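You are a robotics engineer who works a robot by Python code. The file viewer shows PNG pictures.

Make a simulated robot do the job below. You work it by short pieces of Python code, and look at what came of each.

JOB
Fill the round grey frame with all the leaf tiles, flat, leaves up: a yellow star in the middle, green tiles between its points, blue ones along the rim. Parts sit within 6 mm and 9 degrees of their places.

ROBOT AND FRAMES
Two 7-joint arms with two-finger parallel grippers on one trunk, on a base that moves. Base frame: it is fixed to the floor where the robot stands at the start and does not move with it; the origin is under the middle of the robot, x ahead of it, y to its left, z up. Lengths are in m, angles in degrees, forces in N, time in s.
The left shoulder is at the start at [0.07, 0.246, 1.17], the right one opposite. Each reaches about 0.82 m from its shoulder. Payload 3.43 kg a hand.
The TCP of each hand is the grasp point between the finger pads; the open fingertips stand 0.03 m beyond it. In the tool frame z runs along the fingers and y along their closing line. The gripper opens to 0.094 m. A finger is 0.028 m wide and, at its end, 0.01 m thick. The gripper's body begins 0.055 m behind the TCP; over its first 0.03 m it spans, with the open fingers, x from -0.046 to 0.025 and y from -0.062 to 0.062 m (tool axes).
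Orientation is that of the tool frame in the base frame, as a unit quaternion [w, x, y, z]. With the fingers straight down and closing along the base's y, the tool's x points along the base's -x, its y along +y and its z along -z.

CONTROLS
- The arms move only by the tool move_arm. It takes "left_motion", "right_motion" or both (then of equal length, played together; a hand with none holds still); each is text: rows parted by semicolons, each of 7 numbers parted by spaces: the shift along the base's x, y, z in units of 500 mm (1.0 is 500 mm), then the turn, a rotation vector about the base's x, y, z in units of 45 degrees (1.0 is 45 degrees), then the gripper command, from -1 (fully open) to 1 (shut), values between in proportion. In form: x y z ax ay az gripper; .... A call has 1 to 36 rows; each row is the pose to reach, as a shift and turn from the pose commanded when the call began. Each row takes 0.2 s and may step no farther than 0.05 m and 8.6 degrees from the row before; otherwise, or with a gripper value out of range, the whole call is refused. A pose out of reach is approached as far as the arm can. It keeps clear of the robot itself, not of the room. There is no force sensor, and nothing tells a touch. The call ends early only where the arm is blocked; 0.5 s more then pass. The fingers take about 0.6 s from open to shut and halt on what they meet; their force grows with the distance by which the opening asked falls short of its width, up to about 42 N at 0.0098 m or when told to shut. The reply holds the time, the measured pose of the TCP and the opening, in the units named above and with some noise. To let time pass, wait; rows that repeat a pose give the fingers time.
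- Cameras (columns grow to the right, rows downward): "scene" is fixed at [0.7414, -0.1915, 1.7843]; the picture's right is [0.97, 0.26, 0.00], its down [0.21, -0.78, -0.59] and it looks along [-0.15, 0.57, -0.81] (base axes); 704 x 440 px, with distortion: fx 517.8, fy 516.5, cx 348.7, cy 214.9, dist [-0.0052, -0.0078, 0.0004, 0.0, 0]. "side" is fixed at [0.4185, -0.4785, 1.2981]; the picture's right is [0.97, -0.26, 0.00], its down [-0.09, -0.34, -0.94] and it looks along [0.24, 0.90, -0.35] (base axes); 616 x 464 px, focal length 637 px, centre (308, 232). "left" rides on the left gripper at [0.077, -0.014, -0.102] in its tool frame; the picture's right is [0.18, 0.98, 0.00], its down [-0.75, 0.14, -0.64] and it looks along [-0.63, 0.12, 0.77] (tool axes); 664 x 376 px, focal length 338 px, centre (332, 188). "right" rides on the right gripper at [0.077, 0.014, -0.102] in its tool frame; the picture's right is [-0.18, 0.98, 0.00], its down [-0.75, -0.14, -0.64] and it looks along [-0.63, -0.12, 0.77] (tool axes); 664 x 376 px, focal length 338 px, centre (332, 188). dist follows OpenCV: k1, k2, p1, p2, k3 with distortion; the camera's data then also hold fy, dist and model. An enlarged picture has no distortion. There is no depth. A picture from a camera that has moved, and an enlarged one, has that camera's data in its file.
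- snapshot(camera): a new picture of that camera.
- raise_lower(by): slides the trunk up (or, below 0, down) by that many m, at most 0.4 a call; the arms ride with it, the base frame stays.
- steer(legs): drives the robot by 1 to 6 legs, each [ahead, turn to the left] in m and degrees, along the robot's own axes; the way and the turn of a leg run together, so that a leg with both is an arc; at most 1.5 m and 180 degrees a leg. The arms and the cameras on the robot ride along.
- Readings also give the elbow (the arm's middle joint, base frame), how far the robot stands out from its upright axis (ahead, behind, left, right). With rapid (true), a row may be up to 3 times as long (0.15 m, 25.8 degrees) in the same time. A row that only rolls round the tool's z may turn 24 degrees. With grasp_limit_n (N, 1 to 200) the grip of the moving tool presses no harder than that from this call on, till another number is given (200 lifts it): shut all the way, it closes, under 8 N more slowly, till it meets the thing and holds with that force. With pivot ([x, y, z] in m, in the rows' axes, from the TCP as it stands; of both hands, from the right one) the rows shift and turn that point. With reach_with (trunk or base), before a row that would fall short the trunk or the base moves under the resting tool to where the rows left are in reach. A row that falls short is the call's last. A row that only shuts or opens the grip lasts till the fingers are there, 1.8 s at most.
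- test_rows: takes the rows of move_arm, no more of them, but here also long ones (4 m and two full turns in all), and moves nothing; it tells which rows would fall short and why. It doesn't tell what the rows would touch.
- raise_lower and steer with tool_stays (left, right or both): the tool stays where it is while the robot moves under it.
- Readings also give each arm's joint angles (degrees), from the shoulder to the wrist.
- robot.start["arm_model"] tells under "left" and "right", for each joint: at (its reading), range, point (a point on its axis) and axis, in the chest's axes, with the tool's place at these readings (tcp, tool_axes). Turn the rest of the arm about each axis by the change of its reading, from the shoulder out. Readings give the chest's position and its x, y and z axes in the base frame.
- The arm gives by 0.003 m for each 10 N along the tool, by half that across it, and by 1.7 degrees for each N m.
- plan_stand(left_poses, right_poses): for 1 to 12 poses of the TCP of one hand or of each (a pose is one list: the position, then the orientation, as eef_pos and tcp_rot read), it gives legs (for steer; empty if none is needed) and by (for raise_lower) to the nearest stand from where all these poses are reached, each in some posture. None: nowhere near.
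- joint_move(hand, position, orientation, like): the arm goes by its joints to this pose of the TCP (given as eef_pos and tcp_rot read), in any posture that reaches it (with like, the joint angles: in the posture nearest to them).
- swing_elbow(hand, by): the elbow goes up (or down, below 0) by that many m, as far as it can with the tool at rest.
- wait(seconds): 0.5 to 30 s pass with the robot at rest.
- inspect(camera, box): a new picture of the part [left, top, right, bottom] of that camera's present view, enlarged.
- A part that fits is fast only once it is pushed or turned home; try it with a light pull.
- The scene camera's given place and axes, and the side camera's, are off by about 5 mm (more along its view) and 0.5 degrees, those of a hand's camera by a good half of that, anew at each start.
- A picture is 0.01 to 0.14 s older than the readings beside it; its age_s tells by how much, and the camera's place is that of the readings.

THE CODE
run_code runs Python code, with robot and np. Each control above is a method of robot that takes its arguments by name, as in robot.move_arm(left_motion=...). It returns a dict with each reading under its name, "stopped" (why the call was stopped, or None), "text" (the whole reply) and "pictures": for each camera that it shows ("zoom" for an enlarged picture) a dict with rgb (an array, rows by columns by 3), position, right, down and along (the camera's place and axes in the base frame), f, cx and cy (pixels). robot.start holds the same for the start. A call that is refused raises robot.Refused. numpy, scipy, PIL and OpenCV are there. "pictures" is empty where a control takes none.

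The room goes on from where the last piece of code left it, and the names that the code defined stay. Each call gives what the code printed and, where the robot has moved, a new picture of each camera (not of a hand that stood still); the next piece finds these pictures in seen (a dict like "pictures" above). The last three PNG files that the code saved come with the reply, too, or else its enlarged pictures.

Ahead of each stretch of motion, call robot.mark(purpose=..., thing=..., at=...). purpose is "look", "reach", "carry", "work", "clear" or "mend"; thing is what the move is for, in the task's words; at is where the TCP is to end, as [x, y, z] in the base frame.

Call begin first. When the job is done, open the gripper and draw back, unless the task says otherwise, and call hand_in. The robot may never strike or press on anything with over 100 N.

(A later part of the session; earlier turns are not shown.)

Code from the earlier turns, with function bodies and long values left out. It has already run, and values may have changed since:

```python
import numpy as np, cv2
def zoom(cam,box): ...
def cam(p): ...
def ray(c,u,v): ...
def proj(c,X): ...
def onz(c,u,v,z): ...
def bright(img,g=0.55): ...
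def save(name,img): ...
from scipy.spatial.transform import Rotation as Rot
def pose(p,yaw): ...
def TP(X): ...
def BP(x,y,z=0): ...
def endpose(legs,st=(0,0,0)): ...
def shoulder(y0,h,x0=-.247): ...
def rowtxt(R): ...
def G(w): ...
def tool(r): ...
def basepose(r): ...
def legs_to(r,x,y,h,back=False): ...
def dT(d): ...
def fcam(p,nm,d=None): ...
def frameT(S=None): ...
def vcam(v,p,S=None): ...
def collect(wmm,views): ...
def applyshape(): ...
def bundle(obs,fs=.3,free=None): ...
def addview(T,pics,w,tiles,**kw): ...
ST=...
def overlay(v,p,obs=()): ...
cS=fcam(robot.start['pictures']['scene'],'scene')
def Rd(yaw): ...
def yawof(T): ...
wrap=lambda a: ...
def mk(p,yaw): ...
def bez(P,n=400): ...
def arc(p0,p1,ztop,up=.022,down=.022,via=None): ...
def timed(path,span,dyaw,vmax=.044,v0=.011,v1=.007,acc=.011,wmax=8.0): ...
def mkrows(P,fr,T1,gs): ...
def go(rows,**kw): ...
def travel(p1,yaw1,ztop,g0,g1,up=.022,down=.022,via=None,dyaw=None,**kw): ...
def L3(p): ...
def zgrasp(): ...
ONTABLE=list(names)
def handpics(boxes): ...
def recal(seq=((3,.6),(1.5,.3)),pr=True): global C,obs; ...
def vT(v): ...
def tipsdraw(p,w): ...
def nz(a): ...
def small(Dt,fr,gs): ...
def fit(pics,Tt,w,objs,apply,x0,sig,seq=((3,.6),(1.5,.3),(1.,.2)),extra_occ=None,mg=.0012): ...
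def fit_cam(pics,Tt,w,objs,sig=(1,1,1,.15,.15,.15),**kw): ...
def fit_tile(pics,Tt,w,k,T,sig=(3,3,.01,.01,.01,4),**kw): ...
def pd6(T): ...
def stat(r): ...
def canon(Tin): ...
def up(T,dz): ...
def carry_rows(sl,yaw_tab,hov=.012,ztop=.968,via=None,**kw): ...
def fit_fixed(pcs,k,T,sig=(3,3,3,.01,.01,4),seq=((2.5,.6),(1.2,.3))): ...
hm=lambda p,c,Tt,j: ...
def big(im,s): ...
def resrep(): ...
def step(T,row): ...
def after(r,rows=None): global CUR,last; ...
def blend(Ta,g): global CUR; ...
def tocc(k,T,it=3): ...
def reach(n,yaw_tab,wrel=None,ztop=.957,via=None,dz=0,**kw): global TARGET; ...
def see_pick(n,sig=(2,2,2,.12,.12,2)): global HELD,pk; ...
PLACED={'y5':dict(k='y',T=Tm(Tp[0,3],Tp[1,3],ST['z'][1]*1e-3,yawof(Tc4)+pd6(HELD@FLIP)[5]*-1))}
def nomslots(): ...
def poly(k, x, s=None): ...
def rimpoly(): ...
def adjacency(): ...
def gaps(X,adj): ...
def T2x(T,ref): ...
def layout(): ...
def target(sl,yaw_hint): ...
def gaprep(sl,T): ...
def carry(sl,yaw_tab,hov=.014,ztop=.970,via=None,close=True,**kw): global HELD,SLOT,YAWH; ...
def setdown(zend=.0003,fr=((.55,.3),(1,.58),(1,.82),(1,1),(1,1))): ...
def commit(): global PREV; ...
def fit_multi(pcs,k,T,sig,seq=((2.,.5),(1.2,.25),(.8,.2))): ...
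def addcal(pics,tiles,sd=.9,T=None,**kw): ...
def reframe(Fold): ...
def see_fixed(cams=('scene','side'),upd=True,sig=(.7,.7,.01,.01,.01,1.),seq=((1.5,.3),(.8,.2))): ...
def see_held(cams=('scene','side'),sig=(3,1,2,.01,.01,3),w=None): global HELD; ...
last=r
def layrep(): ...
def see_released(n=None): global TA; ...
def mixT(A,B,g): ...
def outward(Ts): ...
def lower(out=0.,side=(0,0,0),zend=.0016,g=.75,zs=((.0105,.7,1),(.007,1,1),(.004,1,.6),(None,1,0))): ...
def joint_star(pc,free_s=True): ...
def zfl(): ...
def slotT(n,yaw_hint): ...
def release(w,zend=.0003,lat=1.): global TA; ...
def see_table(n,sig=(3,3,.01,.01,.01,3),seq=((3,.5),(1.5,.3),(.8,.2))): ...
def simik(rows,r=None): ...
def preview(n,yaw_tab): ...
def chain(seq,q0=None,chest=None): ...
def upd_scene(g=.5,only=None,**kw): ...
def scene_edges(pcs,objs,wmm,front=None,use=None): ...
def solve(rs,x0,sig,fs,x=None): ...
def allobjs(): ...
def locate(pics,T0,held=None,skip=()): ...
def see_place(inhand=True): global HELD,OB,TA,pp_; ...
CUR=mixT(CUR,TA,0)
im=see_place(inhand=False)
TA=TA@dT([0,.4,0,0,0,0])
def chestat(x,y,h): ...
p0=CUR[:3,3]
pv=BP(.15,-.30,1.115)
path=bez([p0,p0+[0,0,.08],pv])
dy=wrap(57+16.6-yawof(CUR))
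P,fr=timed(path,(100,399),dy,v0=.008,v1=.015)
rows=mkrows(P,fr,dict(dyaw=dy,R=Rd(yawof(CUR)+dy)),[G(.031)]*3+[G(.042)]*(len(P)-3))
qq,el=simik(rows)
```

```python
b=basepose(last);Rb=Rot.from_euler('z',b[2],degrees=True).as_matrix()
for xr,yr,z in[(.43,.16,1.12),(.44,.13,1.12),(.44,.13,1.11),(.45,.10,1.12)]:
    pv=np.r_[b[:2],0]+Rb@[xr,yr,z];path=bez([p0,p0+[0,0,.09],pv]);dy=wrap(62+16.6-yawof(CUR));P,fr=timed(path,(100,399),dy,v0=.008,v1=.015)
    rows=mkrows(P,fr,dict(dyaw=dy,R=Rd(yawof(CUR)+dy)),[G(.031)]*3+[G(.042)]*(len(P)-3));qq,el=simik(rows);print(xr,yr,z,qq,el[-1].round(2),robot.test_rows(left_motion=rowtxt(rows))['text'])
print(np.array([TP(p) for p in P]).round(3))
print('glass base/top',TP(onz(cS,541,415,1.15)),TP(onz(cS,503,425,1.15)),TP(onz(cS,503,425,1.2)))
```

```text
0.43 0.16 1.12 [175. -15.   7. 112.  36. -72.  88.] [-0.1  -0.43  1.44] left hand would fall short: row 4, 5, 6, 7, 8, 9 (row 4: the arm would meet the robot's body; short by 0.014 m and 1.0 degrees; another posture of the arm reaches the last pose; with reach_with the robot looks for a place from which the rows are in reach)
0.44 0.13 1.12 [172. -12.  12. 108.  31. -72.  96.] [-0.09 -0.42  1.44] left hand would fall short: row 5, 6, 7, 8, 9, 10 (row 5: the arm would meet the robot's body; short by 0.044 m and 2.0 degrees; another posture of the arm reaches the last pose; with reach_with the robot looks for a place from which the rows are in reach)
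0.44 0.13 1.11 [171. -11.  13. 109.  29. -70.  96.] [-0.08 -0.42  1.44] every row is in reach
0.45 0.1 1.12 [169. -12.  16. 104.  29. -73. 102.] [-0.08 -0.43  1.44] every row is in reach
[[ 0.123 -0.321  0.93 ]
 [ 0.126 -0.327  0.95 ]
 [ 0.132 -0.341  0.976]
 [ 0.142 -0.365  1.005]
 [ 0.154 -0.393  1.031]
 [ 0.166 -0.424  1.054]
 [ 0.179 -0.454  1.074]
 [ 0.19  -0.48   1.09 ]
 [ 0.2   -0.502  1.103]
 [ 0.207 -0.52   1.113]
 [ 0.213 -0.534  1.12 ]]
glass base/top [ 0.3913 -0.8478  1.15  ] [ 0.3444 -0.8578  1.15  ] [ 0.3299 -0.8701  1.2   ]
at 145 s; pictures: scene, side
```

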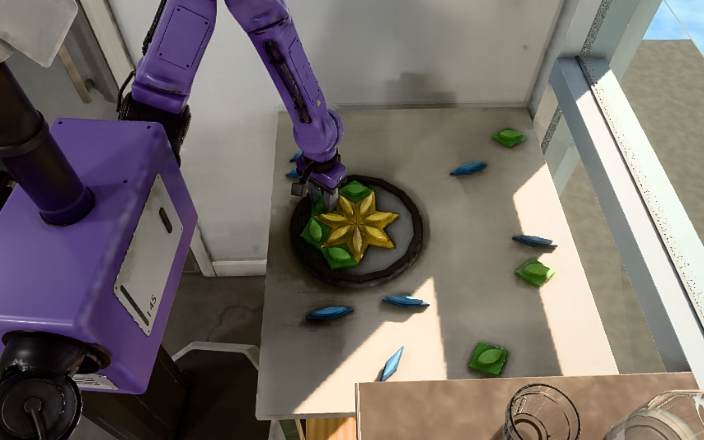

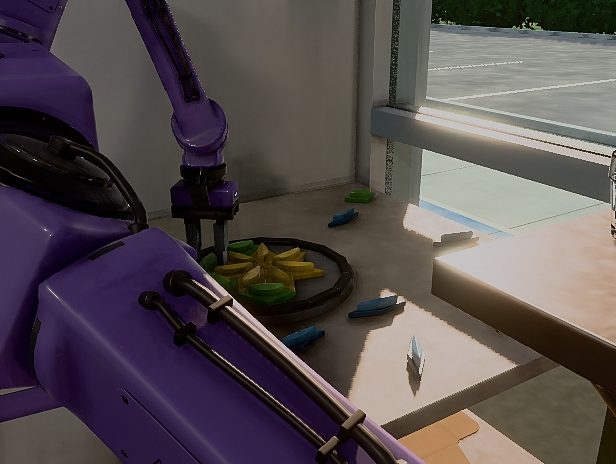

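```python
import inspect as _i, types
import dis,io
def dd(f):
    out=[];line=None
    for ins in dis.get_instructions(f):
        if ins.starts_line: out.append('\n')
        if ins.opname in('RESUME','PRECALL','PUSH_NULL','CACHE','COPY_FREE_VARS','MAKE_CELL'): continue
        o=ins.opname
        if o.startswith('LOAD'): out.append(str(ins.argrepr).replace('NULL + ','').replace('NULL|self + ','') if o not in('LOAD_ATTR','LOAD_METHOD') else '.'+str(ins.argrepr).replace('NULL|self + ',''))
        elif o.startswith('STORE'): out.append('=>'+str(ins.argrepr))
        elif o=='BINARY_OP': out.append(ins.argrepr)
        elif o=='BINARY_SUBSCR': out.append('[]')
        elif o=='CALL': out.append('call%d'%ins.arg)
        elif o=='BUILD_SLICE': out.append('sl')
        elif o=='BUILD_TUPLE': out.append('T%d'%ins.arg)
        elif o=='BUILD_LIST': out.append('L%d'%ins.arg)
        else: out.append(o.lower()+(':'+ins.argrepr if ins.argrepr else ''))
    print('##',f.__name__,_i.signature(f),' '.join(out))
for k in ['go','reach','travel','carry','carry_rows','timed','mkrows','mk','zgrasp','tool','basepose','shoulder','chestat','chain','lower']: dd(globals()[k])
```

```text
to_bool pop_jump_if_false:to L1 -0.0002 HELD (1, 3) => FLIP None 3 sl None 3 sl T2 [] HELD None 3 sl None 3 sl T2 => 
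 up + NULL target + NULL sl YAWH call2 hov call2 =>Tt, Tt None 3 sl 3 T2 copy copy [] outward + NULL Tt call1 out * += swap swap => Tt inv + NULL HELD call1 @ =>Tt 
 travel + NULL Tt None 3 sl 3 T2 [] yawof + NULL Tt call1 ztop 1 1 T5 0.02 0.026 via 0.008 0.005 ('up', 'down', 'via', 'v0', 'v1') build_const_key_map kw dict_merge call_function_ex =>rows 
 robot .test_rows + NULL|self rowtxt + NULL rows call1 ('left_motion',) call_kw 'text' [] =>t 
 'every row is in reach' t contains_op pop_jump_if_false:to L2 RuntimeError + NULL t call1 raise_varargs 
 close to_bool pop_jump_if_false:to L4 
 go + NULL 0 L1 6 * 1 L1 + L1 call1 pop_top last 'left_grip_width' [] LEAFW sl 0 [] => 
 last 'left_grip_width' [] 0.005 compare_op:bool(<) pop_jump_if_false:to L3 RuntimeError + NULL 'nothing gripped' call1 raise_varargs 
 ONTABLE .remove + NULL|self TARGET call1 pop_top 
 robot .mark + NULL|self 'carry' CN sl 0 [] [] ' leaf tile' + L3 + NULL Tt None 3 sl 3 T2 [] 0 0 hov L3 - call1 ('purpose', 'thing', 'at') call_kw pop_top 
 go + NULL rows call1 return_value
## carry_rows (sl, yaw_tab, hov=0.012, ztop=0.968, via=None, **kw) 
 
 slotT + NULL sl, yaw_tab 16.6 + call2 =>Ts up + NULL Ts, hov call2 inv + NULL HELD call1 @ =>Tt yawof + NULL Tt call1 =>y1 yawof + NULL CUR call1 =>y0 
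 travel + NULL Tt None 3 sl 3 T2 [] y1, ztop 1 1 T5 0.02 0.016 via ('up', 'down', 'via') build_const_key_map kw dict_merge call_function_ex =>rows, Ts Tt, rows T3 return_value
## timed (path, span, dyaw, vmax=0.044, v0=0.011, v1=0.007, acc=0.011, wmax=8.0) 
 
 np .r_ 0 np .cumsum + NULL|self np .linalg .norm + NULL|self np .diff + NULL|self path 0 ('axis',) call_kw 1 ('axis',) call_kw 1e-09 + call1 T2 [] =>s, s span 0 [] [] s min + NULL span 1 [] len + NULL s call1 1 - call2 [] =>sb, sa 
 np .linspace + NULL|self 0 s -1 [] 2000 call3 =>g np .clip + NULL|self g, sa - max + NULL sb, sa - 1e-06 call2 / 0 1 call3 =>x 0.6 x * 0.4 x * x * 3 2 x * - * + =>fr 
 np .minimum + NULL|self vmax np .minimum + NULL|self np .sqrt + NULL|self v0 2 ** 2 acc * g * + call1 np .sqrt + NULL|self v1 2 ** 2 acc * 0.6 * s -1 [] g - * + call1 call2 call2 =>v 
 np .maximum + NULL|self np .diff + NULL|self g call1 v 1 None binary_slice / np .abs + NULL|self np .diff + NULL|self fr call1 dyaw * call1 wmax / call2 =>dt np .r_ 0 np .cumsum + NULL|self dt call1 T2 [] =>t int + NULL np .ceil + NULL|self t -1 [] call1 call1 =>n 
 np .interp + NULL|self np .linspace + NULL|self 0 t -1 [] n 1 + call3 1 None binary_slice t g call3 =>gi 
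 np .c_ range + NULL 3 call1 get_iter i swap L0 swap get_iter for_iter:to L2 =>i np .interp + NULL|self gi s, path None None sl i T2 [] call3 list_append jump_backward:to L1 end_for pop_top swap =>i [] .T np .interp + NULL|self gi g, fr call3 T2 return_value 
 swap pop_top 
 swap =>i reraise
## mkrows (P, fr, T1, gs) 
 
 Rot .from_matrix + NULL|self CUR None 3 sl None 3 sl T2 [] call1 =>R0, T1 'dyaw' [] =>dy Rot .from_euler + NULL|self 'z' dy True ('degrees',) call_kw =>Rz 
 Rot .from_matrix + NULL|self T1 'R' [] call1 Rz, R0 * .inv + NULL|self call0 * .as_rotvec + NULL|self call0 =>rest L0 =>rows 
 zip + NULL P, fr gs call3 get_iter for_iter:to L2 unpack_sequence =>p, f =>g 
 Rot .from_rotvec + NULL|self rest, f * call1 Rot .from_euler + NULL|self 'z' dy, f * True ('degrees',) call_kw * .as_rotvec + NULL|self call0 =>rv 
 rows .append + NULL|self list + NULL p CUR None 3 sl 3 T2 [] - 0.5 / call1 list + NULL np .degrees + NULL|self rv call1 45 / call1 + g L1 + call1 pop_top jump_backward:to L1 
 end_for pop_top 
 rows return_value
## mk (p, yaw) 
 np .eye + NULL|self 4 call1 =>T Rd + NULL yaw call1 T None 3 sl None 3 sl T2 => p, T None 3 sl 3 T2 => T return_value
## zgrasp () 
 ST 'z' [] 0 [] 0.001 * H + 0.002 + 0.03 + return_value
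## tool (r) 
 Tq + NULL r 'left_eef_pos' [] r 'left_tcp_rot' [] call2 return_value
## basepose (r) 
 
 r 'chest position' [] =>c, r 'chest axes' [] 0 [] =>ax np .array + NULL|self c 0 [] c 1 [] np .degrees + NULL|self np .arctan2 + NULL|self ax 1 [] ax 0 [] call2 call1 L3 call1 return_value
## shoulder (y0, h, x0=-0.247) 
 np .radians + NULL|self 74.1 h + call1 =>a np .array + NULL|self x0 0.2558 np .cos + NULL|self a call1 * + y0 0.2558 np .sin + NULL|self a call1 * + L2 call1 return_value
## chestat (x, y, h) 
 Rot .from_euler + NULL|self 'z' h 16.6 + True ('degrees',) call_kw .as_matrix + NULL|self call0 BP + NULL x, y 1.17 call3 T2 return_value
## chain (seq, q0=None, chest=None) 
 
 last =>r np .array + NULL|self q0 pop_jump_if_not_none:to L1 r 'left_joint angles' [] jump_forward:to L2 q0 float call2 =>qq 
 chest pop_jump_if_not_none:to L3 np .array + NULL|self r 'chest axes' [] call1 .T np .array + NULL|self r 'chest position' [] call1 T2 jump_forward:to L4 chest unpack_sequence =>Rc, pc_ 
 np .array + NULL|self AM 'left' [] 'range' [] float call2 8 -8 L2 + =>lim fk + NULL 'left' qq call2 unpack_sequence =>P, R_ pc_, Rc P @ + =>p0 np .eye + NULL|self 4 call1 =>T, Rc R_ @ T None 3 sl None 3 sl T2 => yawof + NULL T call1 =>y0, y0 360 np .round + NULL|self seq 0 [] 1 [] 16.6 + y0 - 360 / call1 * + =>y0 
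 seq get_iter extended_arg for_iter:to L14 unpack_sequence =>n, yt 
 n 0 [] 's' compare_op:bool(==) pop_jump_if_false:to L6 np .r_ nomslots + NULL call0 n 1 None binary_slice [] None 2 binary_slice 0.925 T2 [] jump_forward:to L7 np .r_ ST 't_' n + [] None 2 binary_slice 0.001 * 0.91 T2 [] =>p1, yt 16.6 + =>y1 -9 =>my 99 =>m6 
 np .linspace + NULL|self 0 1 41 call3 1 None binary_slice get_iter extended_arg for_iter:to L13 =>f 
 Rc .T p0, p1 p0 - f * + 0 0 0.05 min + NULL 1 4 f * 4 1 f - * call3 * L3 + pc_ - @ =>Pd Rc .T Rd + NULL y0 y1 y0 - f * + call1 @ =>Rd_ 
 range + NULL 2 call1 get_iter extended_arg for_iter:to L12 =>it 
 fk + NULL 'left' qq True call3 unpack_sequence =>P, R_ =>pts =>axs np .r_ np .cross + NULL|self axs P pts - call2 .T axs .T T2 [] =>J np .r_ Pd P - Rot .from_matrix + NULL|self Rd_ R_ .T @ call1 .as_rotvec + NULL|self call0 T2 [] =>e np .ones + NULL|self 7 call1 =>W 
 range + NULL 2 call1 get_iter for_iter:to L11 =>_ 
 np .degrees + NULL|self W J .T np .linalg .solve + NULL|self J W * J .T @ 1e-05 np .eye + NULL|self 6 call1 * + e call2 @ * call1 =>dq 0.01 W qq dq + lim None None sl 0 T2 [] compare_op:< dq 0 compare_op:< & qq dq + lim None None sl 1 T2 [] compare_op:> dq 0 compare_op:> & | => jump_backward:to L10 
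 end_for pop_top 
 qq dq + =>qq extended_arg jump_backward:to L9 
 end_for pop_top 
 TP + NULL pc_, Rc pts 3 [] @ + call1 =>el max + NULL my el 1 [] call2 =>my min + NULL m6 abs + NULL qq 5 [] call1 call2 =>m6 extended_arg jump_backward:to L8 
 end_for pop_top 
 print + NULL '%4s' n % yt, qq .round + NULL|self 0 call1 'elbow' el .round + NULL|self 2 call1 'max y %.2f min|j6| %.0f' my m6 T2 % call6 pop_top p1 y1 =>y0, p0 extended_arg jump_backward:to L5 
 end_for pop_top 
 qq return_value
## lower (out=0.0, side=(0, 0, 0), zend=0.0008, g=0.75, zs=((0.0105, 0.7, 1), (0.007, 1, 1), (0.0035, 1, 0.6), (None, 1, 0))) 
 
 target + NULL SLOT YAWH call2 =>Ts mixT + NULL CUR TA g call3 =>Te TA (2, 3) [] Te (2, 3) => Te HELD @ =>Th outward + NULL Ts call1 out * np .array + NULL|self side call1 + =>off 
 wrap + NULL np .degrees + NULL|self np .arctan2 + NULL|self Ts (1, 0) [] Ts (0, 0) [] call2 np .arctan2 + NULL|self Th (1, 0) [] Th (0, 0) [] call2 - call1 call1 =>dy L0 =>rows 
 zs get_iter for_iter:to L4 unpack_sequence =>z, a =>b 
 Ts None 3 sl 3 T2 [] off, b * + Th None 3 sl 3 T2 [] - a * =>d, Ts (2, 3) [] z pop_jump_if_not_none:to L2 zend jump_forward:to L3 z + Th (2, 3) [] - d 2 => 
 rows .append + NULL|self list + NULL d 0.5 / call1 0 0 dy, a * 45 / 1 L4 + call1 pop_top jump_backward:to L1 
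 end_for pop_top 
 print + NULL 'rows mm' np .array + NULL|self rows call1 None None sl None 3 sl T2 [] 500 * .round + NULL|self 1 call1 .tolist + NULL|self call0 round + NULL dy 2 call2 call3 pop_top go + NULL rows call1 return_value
at 145 s; pictures: none, as the robot has not moved
```

```python
for k in ['go','reach','travel','see_pick','see_place','commit']: dd(globals()[k])
```

```text
## go (rows, **kw) 
 
 robot .test_rows + NULL|self rowtxt + NULL rows call1 ('left_motion',) call_kw 'text' [] =>t 
 'every row is in reach' t contains_op pop_jump_if_false:to L1 RuntimeError + NULL t call1 raise_varargs 
 robot .move_arm () 'left_motion' rowtxt + NULL rows call1 build_map kw dict_merge call_function_ex =>r 
 r 'stopped' [] to_bool pop_jump_if_false:to L2 print + NULL 'STOPPED' r 'stopped' [] r 'text' [] call3 pop_top 
 after + NULL r, rows call2 pop_top r return_value
## reach (n, yaw_tab, wrel=None, ztop=0.957, via=None, dz=0, **kw) 
 
 ST 't_' n + [] =>t, t 2 [] 180 np .round + NULL|self yaw_tab 16.6 + t 2 [] - 180 / call1 * + =>a, t 0 [] 0.001 * t 1 [] 0.001 * ST 'z' [] 0 [] 0.001 * H + 0.0015 + 0.03 + dz + L3 =>p 
 wrel to_bool pop_jump_if_false:to L1 G + NULL wrel call1 jump_forward:to L2 G + NULL last 'left_grip_width' [] call1 =>g0 
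 travel + NULL p, a ztop, g0 G + NULL OPEN n 0 [] [] call1 T5 0.02 0.022 via 0.008 ('up', 'down', 'via', 'v0') build_const_key_map kw dict_merge call_function_ex =>rows 
 wrel to_bool pop_jump_if_false:to L3 0 L1 6 * g0 L1 + L1 rows + =>rows 
 robot .test_rows + NULL|self rowtxt + NULL rows call1 ('left_motion',) call_kw 'text' [] =>t 
 'every row is in reach' t contains_op pop_jump_if_false:to L4 RuntimeError + NULL t call1 raise_varargs 
 wrel to_bool pop_jump_if_false:to L5 
 robot .mark + NULL|self 'clear' CN PREV 0 [] [] ' leaf tile' + L3 + NULL CUR None 3 sl 3 T2 [] call1 ('purpose', 'thing', 'at') call_kw pop_top go + NULL rows None 1 binary_slice call1 pop_top rows 1 None binary_slice =>rows 
 robot .mark + NULL|self 'reach' CN n 0 [] [] ' leaf tile' + L3 + NULL p call1 ('purpose', 'thing', 'at') call_kw pop_top n =>TARGET 
 go + NULL rows call1 return_value
## travel (p1, yaw1, ztop, g0, g1, up=0.022, down=0.022, via=None, dyaw=None, **kw) 
 
 dyaw pop_jump_if_not_none:to L1 wrap + NULL yaw1 yawof + NULL CUR call1 - call1 jump_forward:to L2 dyaw =>dy 
 arc + NULL CUR None 3 sl 3 T2 [] p1, ztop up, down via call6 unpack_sequence =>path, span timed + NULL path, span dy T3 build_map kw dict_merge call_function_ex unpack_sequence =>P, fr 
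 fr get_iter f swap L0 swap get_iter for_iter:to L6 =>f, f 0.15 compare_op:bool(<) pop_jump_if_false:to L4 g0 jump_forward:to L5 g1 list_append jump_backward:to L3 end_for pop_top =>gs =>f 
 mkrows + NULL P, fr dict + NULL dy Rd + NULL yaw1 call1 ('dyaw', 'R') call_kw gs call4 return_value 
 swap pop_top 
 swap =>f reraise
## see_pick (n, sig=(2, 2, 2, 0.12, 0.12, 2)) 
 
 last 'left_grip_width' [] =>w zoom + NULL 'left' L0 (220, 0, 460, 136) list_extend call2 zoom + NULL 'left' L0 (220, 100, 460, 236) list_extend call2 L2 =>pk 
 CUR canon + NULL inv + NULL CUR call1 tileT + NULL n call1 @ call1 @ =>T0 
 fit_tile + NULL pk CUR w, n 0 [] T0, sig ('sig',) call_kw unpack_sequence =>T1, x =>sd, ob =>rr 
 inv + NULL CUR call1 T1 @ =>HELD print + NULL n 'in tool' pd6 + NULL HELD FLIP @ call1 'sd' sd .round + NULL|self 2 call1 None 3 binary_slice stat + NULL rr call1 call6 pop_top 
 np .vstack + NULL|self pk get_iter p pp j e swap L0 swap get_iter for_iter:to L5 =>p show + NULL p hcam + NULL p CUR call2 n 0 [] T1 T2 L1 ob get_iter pp j e swap L0 swap get_iter for_iter:to L4 unpack_sequence =>pp, j =>e, pp p is_op pop_jump_if_true:to L3 jump_backward:to L2 e list_append jump_backward:to L2 end_for pop_top swap =>e =>j =>pp call4 list_append jump_backward:to L1 end_for pop_top swap =>e =>j =>pp =>p call1 return_value 
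 swap pop_top 
 swap =>e =>j =>pp reraise 
 swap pop_top 
 swap =>e =>j =>pp =>p reraise
## see_place (inhand=True) 
 
 SLOT 0 [] =>k last 'left_grip_width' [] =>w handpics + NULL BOXP call1 =>pp_ zoom + NULL 'left' L0 (245, 5, 435, 140) list_extend call2 zoom + NULL 'left' L0 (270, 120, 400, 225) list_extend call2 L2 =>pt L0 =>obh 
 inhand to_bool pop_jump_if_false:to L1 
 fit_tile + NULL pt CUR w, k CUR HELD @ (2, 0.7, 0.5, 0.01, 0.01, 1.5) 0.0008 ((2, 0.5), (1.2, 0.3), (0.8, 0.2)) ('sig', 'mg', 'seq') call_kw unpack_sequence =>Th, x =>sd, obh =>rr inv + NULL CUR call1 Th @ =>HELD print + NULL 'in hand' pd6 + NULL HELD FLIP @ call1 'shift' x .round + NULL|self 2 call1 stat + NULL rr call1 call5 pop_top 
 locate + NULL pp_ mixT + NULL CUR tool + NULL last call1 0.6 call3 k call3 unpack_sequence =>TA =>OB blend + NULL TA 0 call2 pop_top 
 target + NULL SLOT YAWH call2 =>Ts print + NULL 'tile in target' pd6 + NULL inv + NULL Ts call1 TA @ HELD @ call1 gaprep + NULL SLOT TA HELD @ call2 call3 pop_top 
 pp_ pt + get_iter p pp j e swap L0 swap get_iter for_iter:to L6 =>p show + NULL p hcam + NULL p TA call2 list + NULL allobjs + NULL call0 .values + NULL|self call0 call1 k TA HELD @ T2 L1 + OB obh + get_iter pp j e swap L0 swap get_iter for_iter:to L5 unpack_sequence =>pp, j =>e, pp p is_op pop_jump_if_true:to L4 jump_backward:to L3 e list_append jump_backward:to L3 end_for pop_top swap =>e =>j =>pp call4 list_append jump_backward:to L2 end_for pop_top =>o =>j =>pp =>p =>e 
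 np .vstack + NULL|self np .hstack + NULL|self o 0 [] o 2 [] L2 call1 np .hstack + NULL|self o 1 [] o 3 [] L2 call1 np .hstack + NULL|self o 4 [] o 5 [] L2 call1 L3 call1 return_value 
 swap pop_top 
 swap =>e =>j =>pp reraise 
 swap pop_top 
 swap =>e =>j =>pp =>p reraise
## commit () 
 
 TA HELD @ =>T dict + NULL SLOT 0 [] Tm + NULL T (0, 3) [] T (1, 3) [] zfl + NULL call0 np .degrees + NULL|self np .arctan2 + NULL|self T (1, 0) [] T (0, 0) [] call2 call1 call4 ('k', 'T') call_kw PLACED SLOT => SLOT =>PREV return_const:None
at 145 s; pictures: none, as the robot has not moved
```

```python
a=robot.snapshot(camera='scene')['pictures']['scene']['rgb'];b=robot.snapshot(camera='side')['pictures']['side']['rgb']
from PIL import Image
Image.fromarray(a).resize((1408,880)).save('a.png');Image.fromarray(b).save('b.png')
print(last['left_joint angles'],last['left_grip_width'],basepose(last),TP(CUR[:3,3]),yawof(CUR))
dd(bez);dd(arc);dd(after)
```

```text
[157.0, 15.3, -8.6, 137.6, -27.6, -22.8, 80.7] 0.0311 [ 0.2388  0.0988 11.0234] [ 0.1229 -0.3202  0.9183] 68.4827637444301
## bez (P, n=400) 
 
 
 np .array + NULL|self P float call2 =>P np .linspace + NULL|self 0 1 n call3 None None sl None T2 [] =>t 0 ('comb',) import_name:math import_from:comb =>comb pop_top 
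 sum + NULL P comb t T3 <code object <genexpr> at 0x7f3668946ad0, file "<string>", line 8> make_function set_function_attribute:closure range + NULL len + NULL P call1 call1 get_iter call0 call1 return_value
## arc (p0, p1, ztop, up=0.022, down=0.022, via=None) 
 
 np .array + NULL|self p0 float call2 =>p0 np .array + NULL|self p1 float call2 =>p1, p0 0 0 up L3 + =>a, p1 0 0 down L3 + =>b 
 max + NULL ztop, a 2 [] call2 =>za max + NULL ztop, b 2 [] call2 =>zb, p1 p0 - L0 (1, 1, 0) list_extend * =>d np .linalg .norm + NULL|self d call1 =>L, d max + NULL L 1e-06 call2 / min + NULL 0.05 L 2.5 / call2 * =>e 
 np .r_ p0 None 2 binary_slice za T2 [] =>A np .r_ p1 None 2 binary_slice zb T2 [] =>B, A e + =>A2, B e - =>B2 
 via pop_jump_if_not_none:to L1 np .linspace + NULL|self A2 B2 100 call3 =>mid jump_forward:to L2 
 np .r_ via None 2 binary_slice za, zb + 2 / T2 [] =>v v A - L0 (1, 1, 0) list_extend * =>u0 B v - L0 (1, 1, 0) list_extend * =>u1 A u0 np .linalg .norm + NULL|self u0 call1 / np .linalg .norm + NULL|self e call1 * + =>A2, B u1 np .linalg .norm + NULL|self u1 call1 / np .linalg .norm + NULL|self e call1 * - =>B2 bez + NULL A2 v B2 L3 100 call2 =>mid 
 np .vstack + NULL|self np .linspace + NULL|self p0, a 30 call3 bez + NULL a, A A2 L3 60 call2 mid bez + NULL B2 B, b L3 60 call2 np .linspace + NULL|self b, p1 30 call3 L5 call1 (30, 250) T2 return_value
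## after (r, rows=None) 
 
 r =>last tool + NULL r call1 =>M 
 rows pop_jump_if_none:to L1 r 'stopped' [] to_bool pop_jump_if_false:to L2 M =>CUR return_const:None 
 step + NULL CUR rows -1 [] call2 =>CUR pd6 + NULL inv + NULL CUR call1 M @ call1 =>d 
 print + NULL 't' r 'time_s' [] 'read-cmd' d 'w' r 'left_grip_width' [] 'q' r 'left_joint angles' [] 'elbow' TP + NULL r 'left_elbow' [] call1 .round + NULL|self 2 call1 'chest' r 'chest position' [] 2 [] call12 pop_top return_const:None
at 145 s; pictures: a.png, b.png
```

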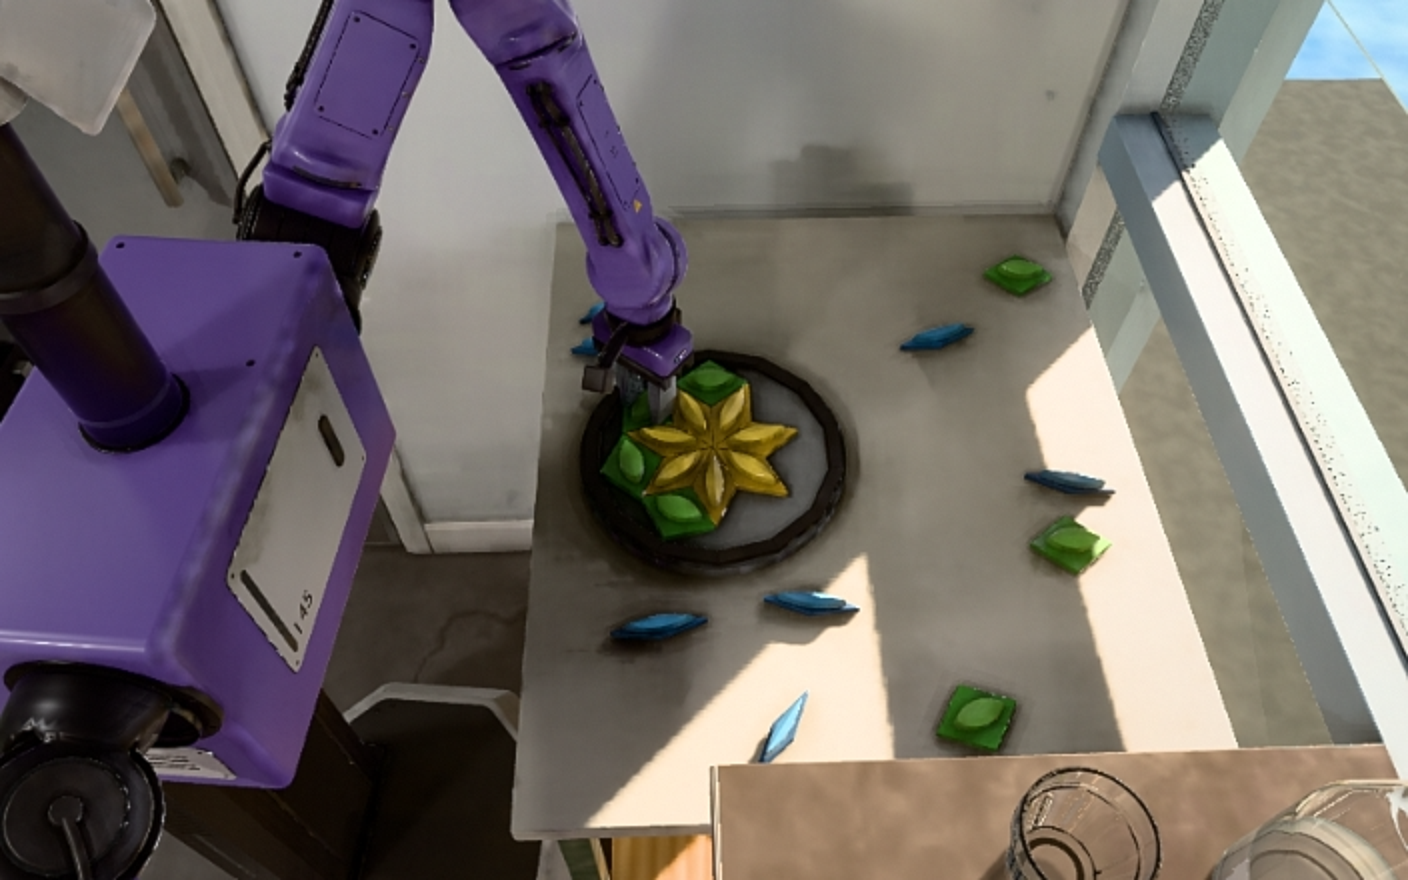

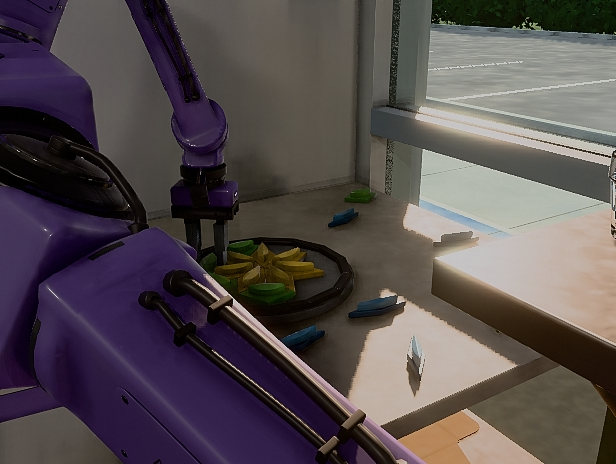

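```python
p0=CUR[:3,3].copy();Tend=step(CUR,rows[-1]);p1=Tend[:3,3].copy();y1=yawof(Tend)
a=p0+[0,0,.02]
path=np.vstack([np.linspace(p0,a,30),bez([a,a+[0,0,.05],p1*.5+p0*.5+[0,0,.05],p1],300)])
dy=wrap(y1-yawof(CUR))
P,fr=timed(path,(60,329),dy,v0=.008,v1=.012)
gs=[G(.031) if p[2]<p0[2]+.04 else G(.042) for p in P]
rows2=mkrows(P,fr,dict(dyaw=dy,R=Rd(y1)),gs)
print(np.round(rows2,3))
robot.mark(purpose='clear',thing='green leaf tile',at=L3(p1))
r=go(rows2)
legs=legs_to(last,-.245,-.365,-53,back=True);print(legs)
```

```text
[[ 0.     0.     0.025  0.     0.     0.     0.34 ]
 [ 0.004 -0.005  0.07   0.     0.     0.     0.34 ]
 [ 0.025 -0.031  0.125 -0.     0.     0.018  0.106]
 [ 0.062 -0.075  0.183 -0.     0.     0.048  0.106]
 [ 0.104 -0.126  0.234 -0.     0.     0.085  0.106]
 [ 0.148 -0.179  0.281 -0.     0.     0.124  0.106]
 [ 0.189 -0.23   0.32  -0.     0.     0.159  0.106]
 [ 0.225 -0.274  0.351 -0.     0.     0.186  0.106]
 [ 0.255 -0.31   0.374 -0.     0.     0.205  0.106]
 [ 0.278 -0.338  0.392 -0.     0.     0.217  0.106]
 [ 0.295 -0.358  0.403 -0.     0.     0.225  0.106]]
t 150.3 read-cmd [ 0.82  1.03  1.   -0.25 -0.06  0.05] w 0.0423 q [144.9, 25.4, 49.9, 104.1, -18.1, -88.1, 147.2] elbow [ 0.03 -0.27  1.38] chest 1.1707
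[[0, -84.69870711924676], [-0.22311358460079891, 0], [0, 37.2753241963286]]
at 150 s; pictures: scene, left, side
```

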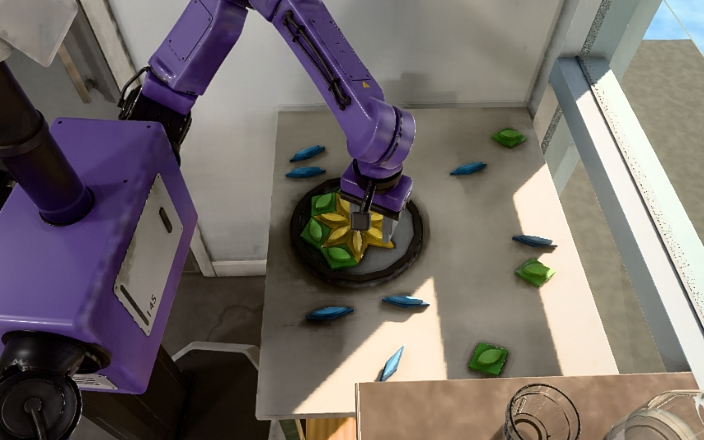

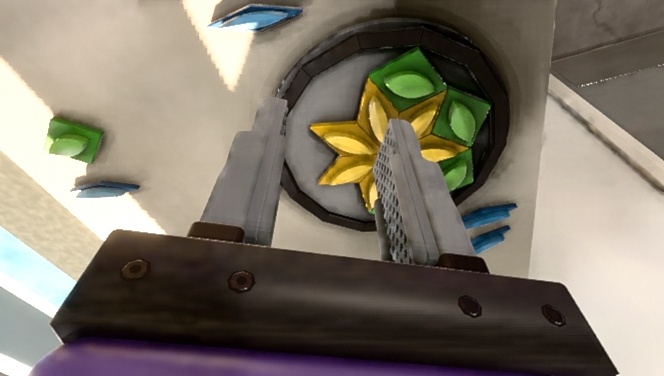

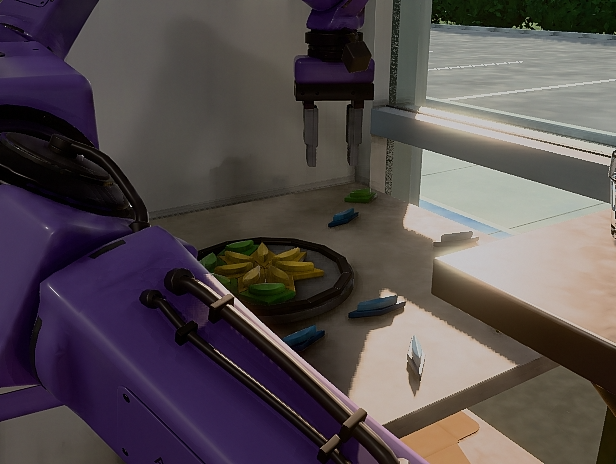

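```python
print(last['text'][:1800])
im=see_fixed(cams=('scene',),upd=False);save('a.png',im)
layrep()
```

```text
time_s: 150.3
left_eef_pos: [0.6602, 0.2824, 1.119]
left_tcp_rot: [-0.001, -0.633, 0.774, 0.002]
left_grip_width: 0.0423
left_joint angles: [144.9, 25.4, 49.9, 104.1, -18.1, -88.1, 147.2]
left_elbow: [0.4092, 0.4863, 1.3837]
right_eef_pos: [0.4504, -0.1794, 0.6034]
right_tcp_rot: [-0.002, -0.098, 0.995, 0.0]
right_grip_width: 0.0938
right_joint angles: [60.6, 62.0, 34.7, 113.9, 1.9, 44.2, -89.4]
right_elbow: [0.5174, -0.3501, 1.0775]
left joints allow a turn about the tool's z of: [360.0, -70.0]
trunk travel left (down, up): [-0.75, 0.09]
robot x, y, heading: [0.2382, 0.0992, 11.0]
stands out: [0.507, 0.272, 0.424, 0.573]
chest position: [0.2368, 0.1, 1.1707]
chest axes: [[0.9815, 0.1912, -0.0003], [-0.1912, 0.9815, 0.0002], [0.0003, -0.0001, 1.0]]
y5 [-0.   -0.    0.87] n 12 med 0.05 in 0.92 in slot [-1.61 -0.42  0.6 ]
y6 [-0.05  2.14  0.61] n 10 med 0.04 in 0.90 in slot [-0.29  1.32  0.39]
y0 -
y1 -
y2 -
y4 [-0.21  0.11  0.09] n 50 med 0.03 in 1.00 in slot [-0.52 -0.06 -0.2 ]
y3 [-0.04 -0.09 -0.05] n 34 med 0.06 in 1.00 in slot [-0.62 -0.19 -0.46]
g3 [0.06 0.15 0.04] n 62 med 0.03 in 1.00 in slot [-0.36  1.23 -0.13]
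g0 [0.01 0.16 0.28] n 18 med 0.06 in 0.89 in slot [ 0.82 -0.84  0.12]
g2 [0.05 0.07 0.12] n 53 med 0.04 in 1.00 in slot [-0.53 -0.76  0.2 ]
g1 [-0.82  0.06 -0.02] n 40 med 0.05 in 1.00 in slot [-0.37 -0.48  0.02]
Traceback (most recent call last):
  File "code96", line 2, in <module>
    im=see_fixed(cams=('scene',),upd=False);save('a.png',im)
                                            ~~~~^^^^^^^^^^^^
  File "code5", line 9, in save
    def save(name,img): Image.fromarray(img).save(name)
                        ~~~~~~~~~~~~~~~^^^^^
AttributeError: 'list' object has no attribute '__array_interface__'
at 150 s; pictures: 718_zoom.png, 719_zoom.png, 720_zoom.png
```

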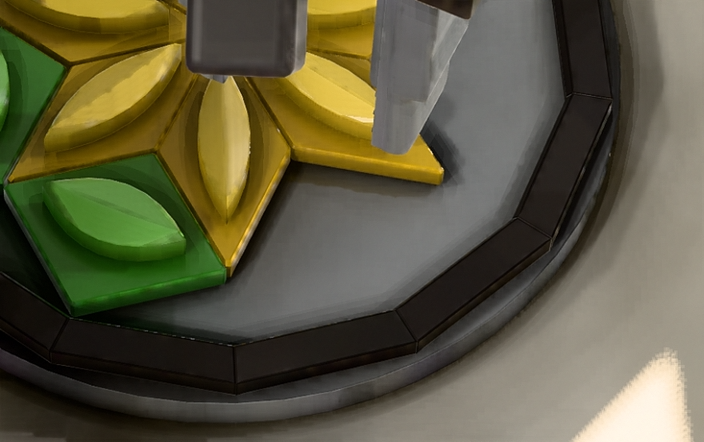

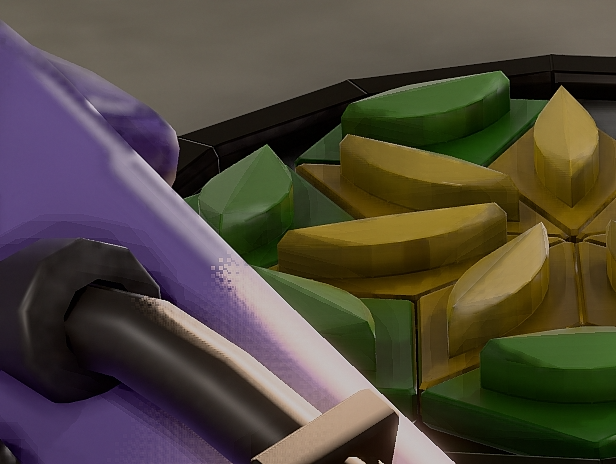

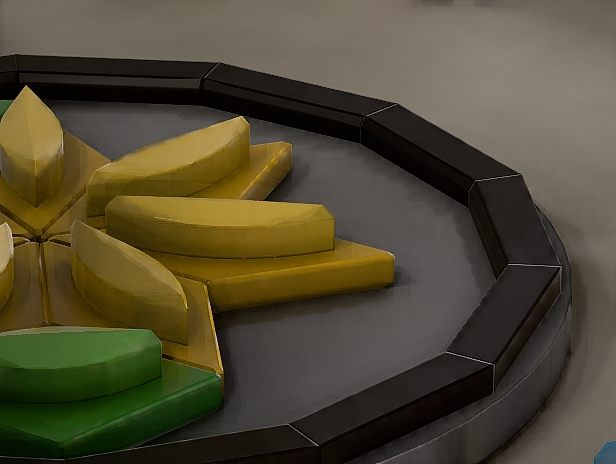

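```python
t=ST['t_g7'];robot.mark(purpose='reach',thing='green leaf tile',at=[round(t[0]*1e-3,3),round(t[1]*1e-3,3),0.903])
r=robot.steer(legs=legs);print(r['stopped']);last=r;CUR=tool(r)
b=basepose(r);print(TP(np.r_[b[:2],0]),b[2]-16.6,TP(CUR[:3,3]),yawof(CUR)-16.6,r['left_joint angles'],TP(r['left_elbow']))
```

```text
stopped in leg 2: the robot was blocked (the scanner: something stands in the base's way); the commanded pose is now the measured one
[-0.2407 -0.4077  0.    ] -91.16698212169175 [-0.1521 -0.8616  1.1185] -23.48119676571292 [144.9, 25.3, 49.7, 104.1, -18.1, -87.8, 147.1] [ 0.1027 -0.6571  1.383 ]
at 160 s; pictures: scene, right, left, side
```

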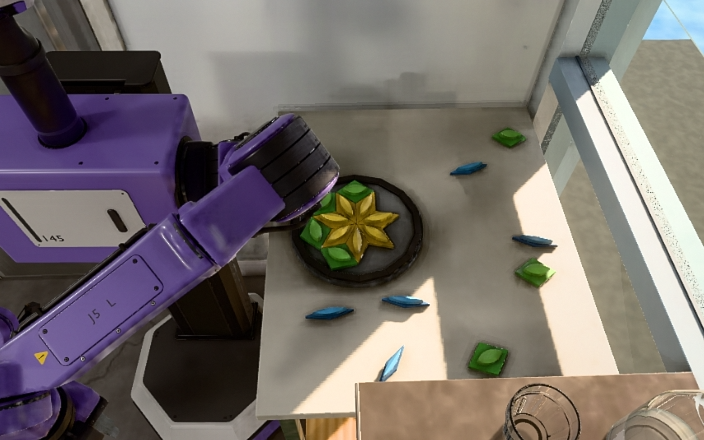

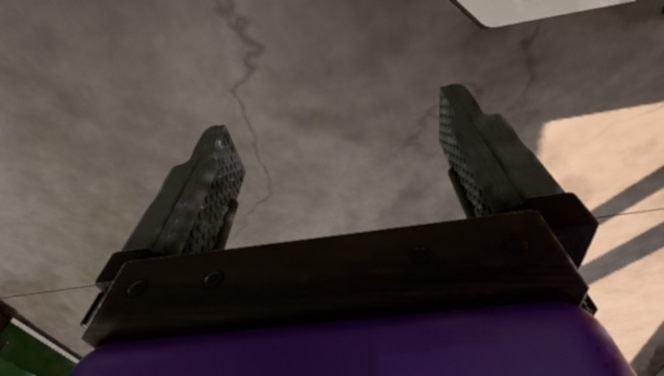

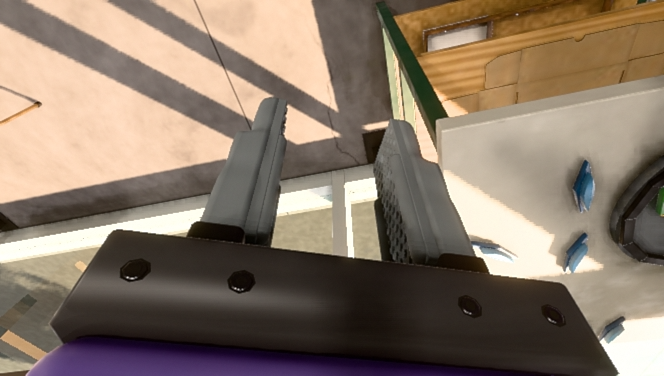

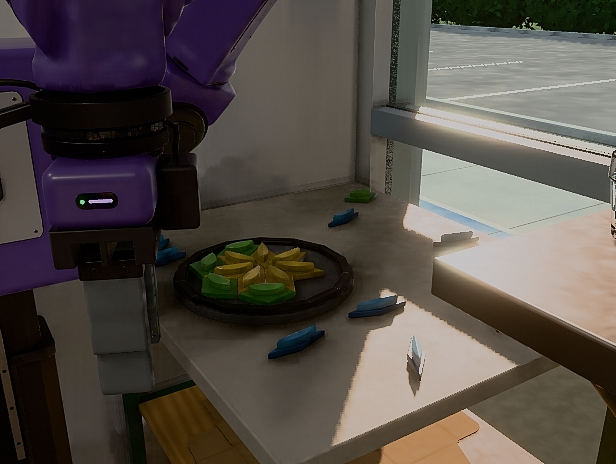

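```python
print(r['text'][:1500])
z1=zoom('scene',[100,220,380,440]);z2=zoom('side',[0,280,308,464]);z3_=zoom('left',[332,0,664,188])
save('a.png',bright(z1['rgb']));save('b.png',bright(z2['rgb']));save('c.png',z3_['rgb'])
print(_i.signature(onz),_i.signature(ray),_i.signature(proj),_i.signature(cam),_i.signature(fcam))
```

```text
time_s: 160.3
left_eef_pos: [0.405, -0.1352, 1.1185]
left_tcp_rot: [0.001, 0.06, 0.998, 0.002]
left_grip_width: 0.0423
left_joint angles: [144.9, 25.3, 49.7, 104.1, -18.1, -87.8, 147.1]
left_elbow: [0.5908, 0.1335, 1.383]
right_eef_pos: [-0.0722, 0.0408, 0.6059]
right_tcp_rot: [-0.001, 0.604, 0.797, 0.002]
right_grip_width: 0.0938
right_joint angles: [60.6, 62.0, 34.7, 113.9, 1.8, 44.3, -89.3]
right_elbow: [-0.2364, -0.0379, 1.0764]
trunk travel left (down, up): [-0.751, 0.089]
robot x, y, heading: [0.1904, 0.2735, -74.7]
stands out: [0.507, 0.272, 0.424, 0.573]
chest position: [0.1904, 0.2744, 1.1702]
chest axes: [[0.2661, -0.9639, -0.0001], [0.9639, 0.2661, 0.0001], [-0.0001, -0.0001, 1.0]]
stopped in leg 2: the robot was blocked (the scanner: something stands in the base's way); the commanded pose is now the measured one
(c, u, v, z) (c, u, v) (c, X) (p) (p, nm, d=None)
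at 160 s; pictures: a.png, b.png, c.png
```

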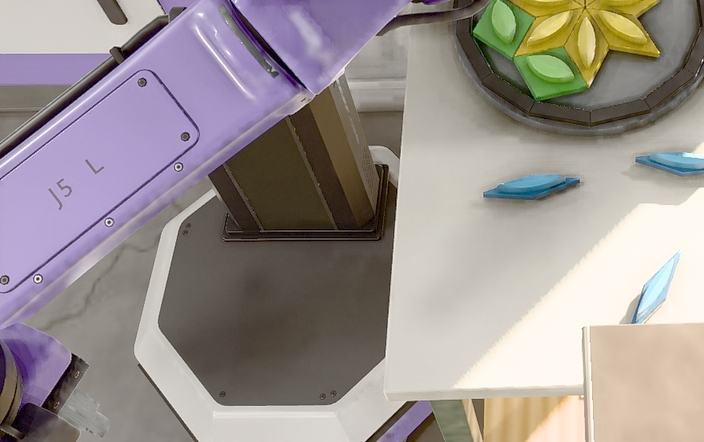

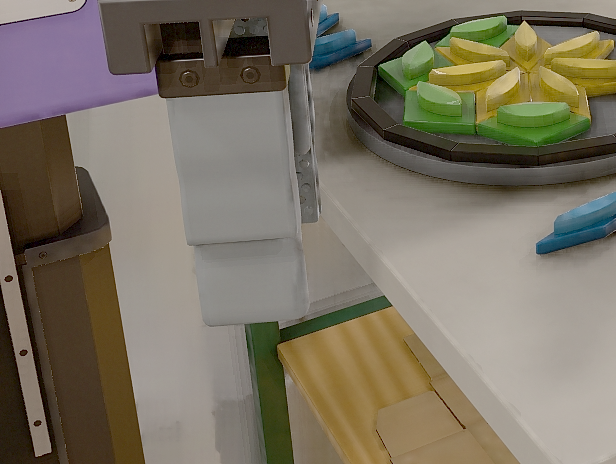

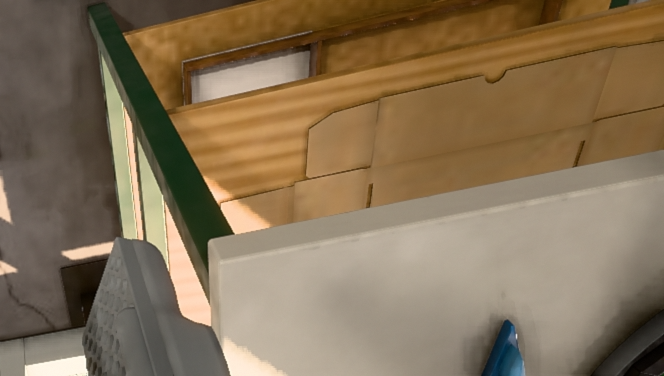

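```python
c=cam(z1);b=basepose(last);ctr=np.array([0.1904,0.2735]);h=np.radians(-74.6)
Rb=np.array([[np.cos(h),np.sin(h)],[-np.sin(h),np.cos(h)]])
for z in [.12,.16,.2,.24,.28,.32]:
    o=[]
    for uv in [(135,355),(163,226),(158,325),(175,226),(220,404),(335,404),(385,147),(137,365),(213,412),(340,412)]:
        X=onz(c,*uv,z);d=Rb@(X[:2]-ctr);o.append('(%.3f %.3f)'%tuple(d))
    print(z,' '.join(o))
z4=zoom('scene',[110,330,290,440]);save('a.png',bright(z4['rgb']))
z5=zoom('right',[400,0,664,150]);save('b.png',bright(z5['rgb']))
```

```text
0.12 (0.085 -0.278) (-0.132 -0.283) (0.038 -0.253) (-0.132 -0.263) (0.161 -0.129) (0.162 0.048) (-0.281 0.082) (0.101 -0.272) (0.173 -0.138) (0.174 0.058)
0.16 (0.098 -0.262) (-0.115 -0.267) (0.051 -0.237) (-0.114 -0.247) (0.171 -0.116) (0.173 0.057) (-0.260 0.090) (0.113 -0.255) (0.183 -0.125) (0.184 0.066)
0.2 (0.110 -0.245) (-0.097 -0.250) (0.065 -0.221) (-0.097 -0.231) (0.182 -0.103) (0.183 0.066) (-0.238 0.097) (0.125 -0.239) (0.193 -0.111) (0.194 0.074)
0.24 (0.122 -0.229) (-0.080 -0.233) (0.078 -0.205) (-0.080 -0.214) (0.192 -0.090) (0.193 0.074) (-0.217 0.105) (0.137 -0.223) (0.203 -0.098) (0.204 0.083)
0.28 (0.134 -0.212) (-0.062 -0.217) (0.091 -0.189) (-0.062 -0.198) (0.203 -0.078) (0.204 0.083) (-0.196 0.113) (0.148 -0.206) (0.213 -0.085) (0.214 0.091)
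0.32 (0.147 -0.196) (-0.045 -0.200) (0.105 -0.174) (-0.045 -0.182) (0.213 -0.065) (0.214 0.092) (-0.175 0.121) (0.160 -0.190) (0.223 -0.072) (0.225 0.100)
at 160 s; pictures: a.png, b.png
```

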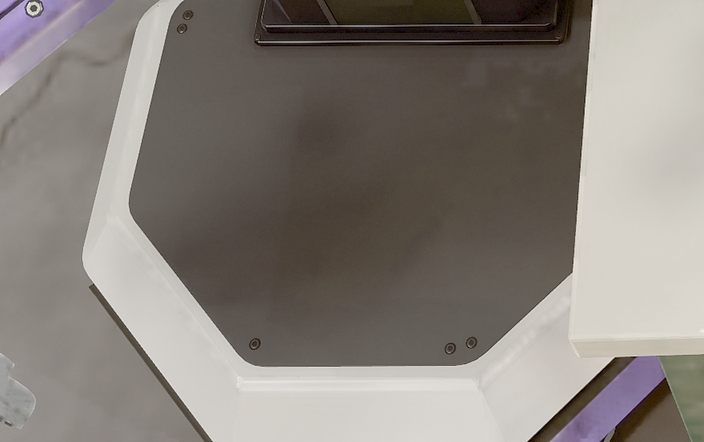

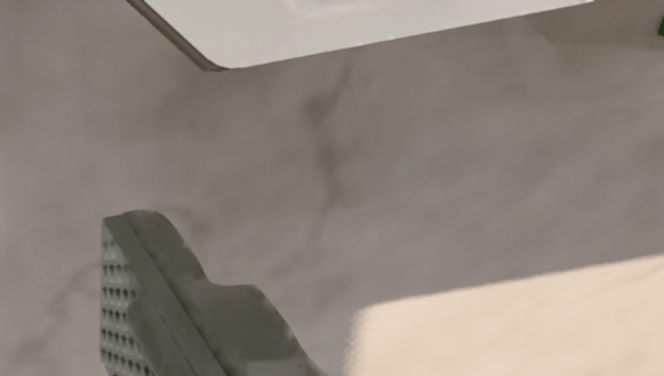

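```python
h0=-91.17;C=np.r_[ctr,0]
def vrows(seq,h):
    Rz=Rot.from_euler('z',h0-h,degrees=True);out=[];y0=yawof(CUR);yp=y0
    for n,yt,z in seq:
        p=np.r_[nomslots()[n[1:]][:2],z] if n[0]=='s' else np.r_[ST['t_'+n][:2]*1e-3,z]
        p=C+Rz.apply(p-C);y=yt+16.6+h0-h
        out.append(list((p-CUR[:3,3])/.5)+[0,0,(y-y0)/45,0])
    return out
print(yawof(CUR)-16.6)
for h in [-50,-54,-58]:
    t=robot.test_rows(left_motion=rowtxt(vrows([('g7',20,.96),('g7',20,.903),('sg4',26,.96),('g6',-1,.96),('g6',-1,.903),('sg6',-51,.96),('g3',-5,.96),('g3',-5,.903),('sg5',77,.96),('sg5',77,.918)],h)))['text']
    print(h,t)
```

```text
-23.48119676571292
-50 every row is in reach
-54 every row is in reach
-58 every row is in reach
at 160 s; pictures: scene, side
```

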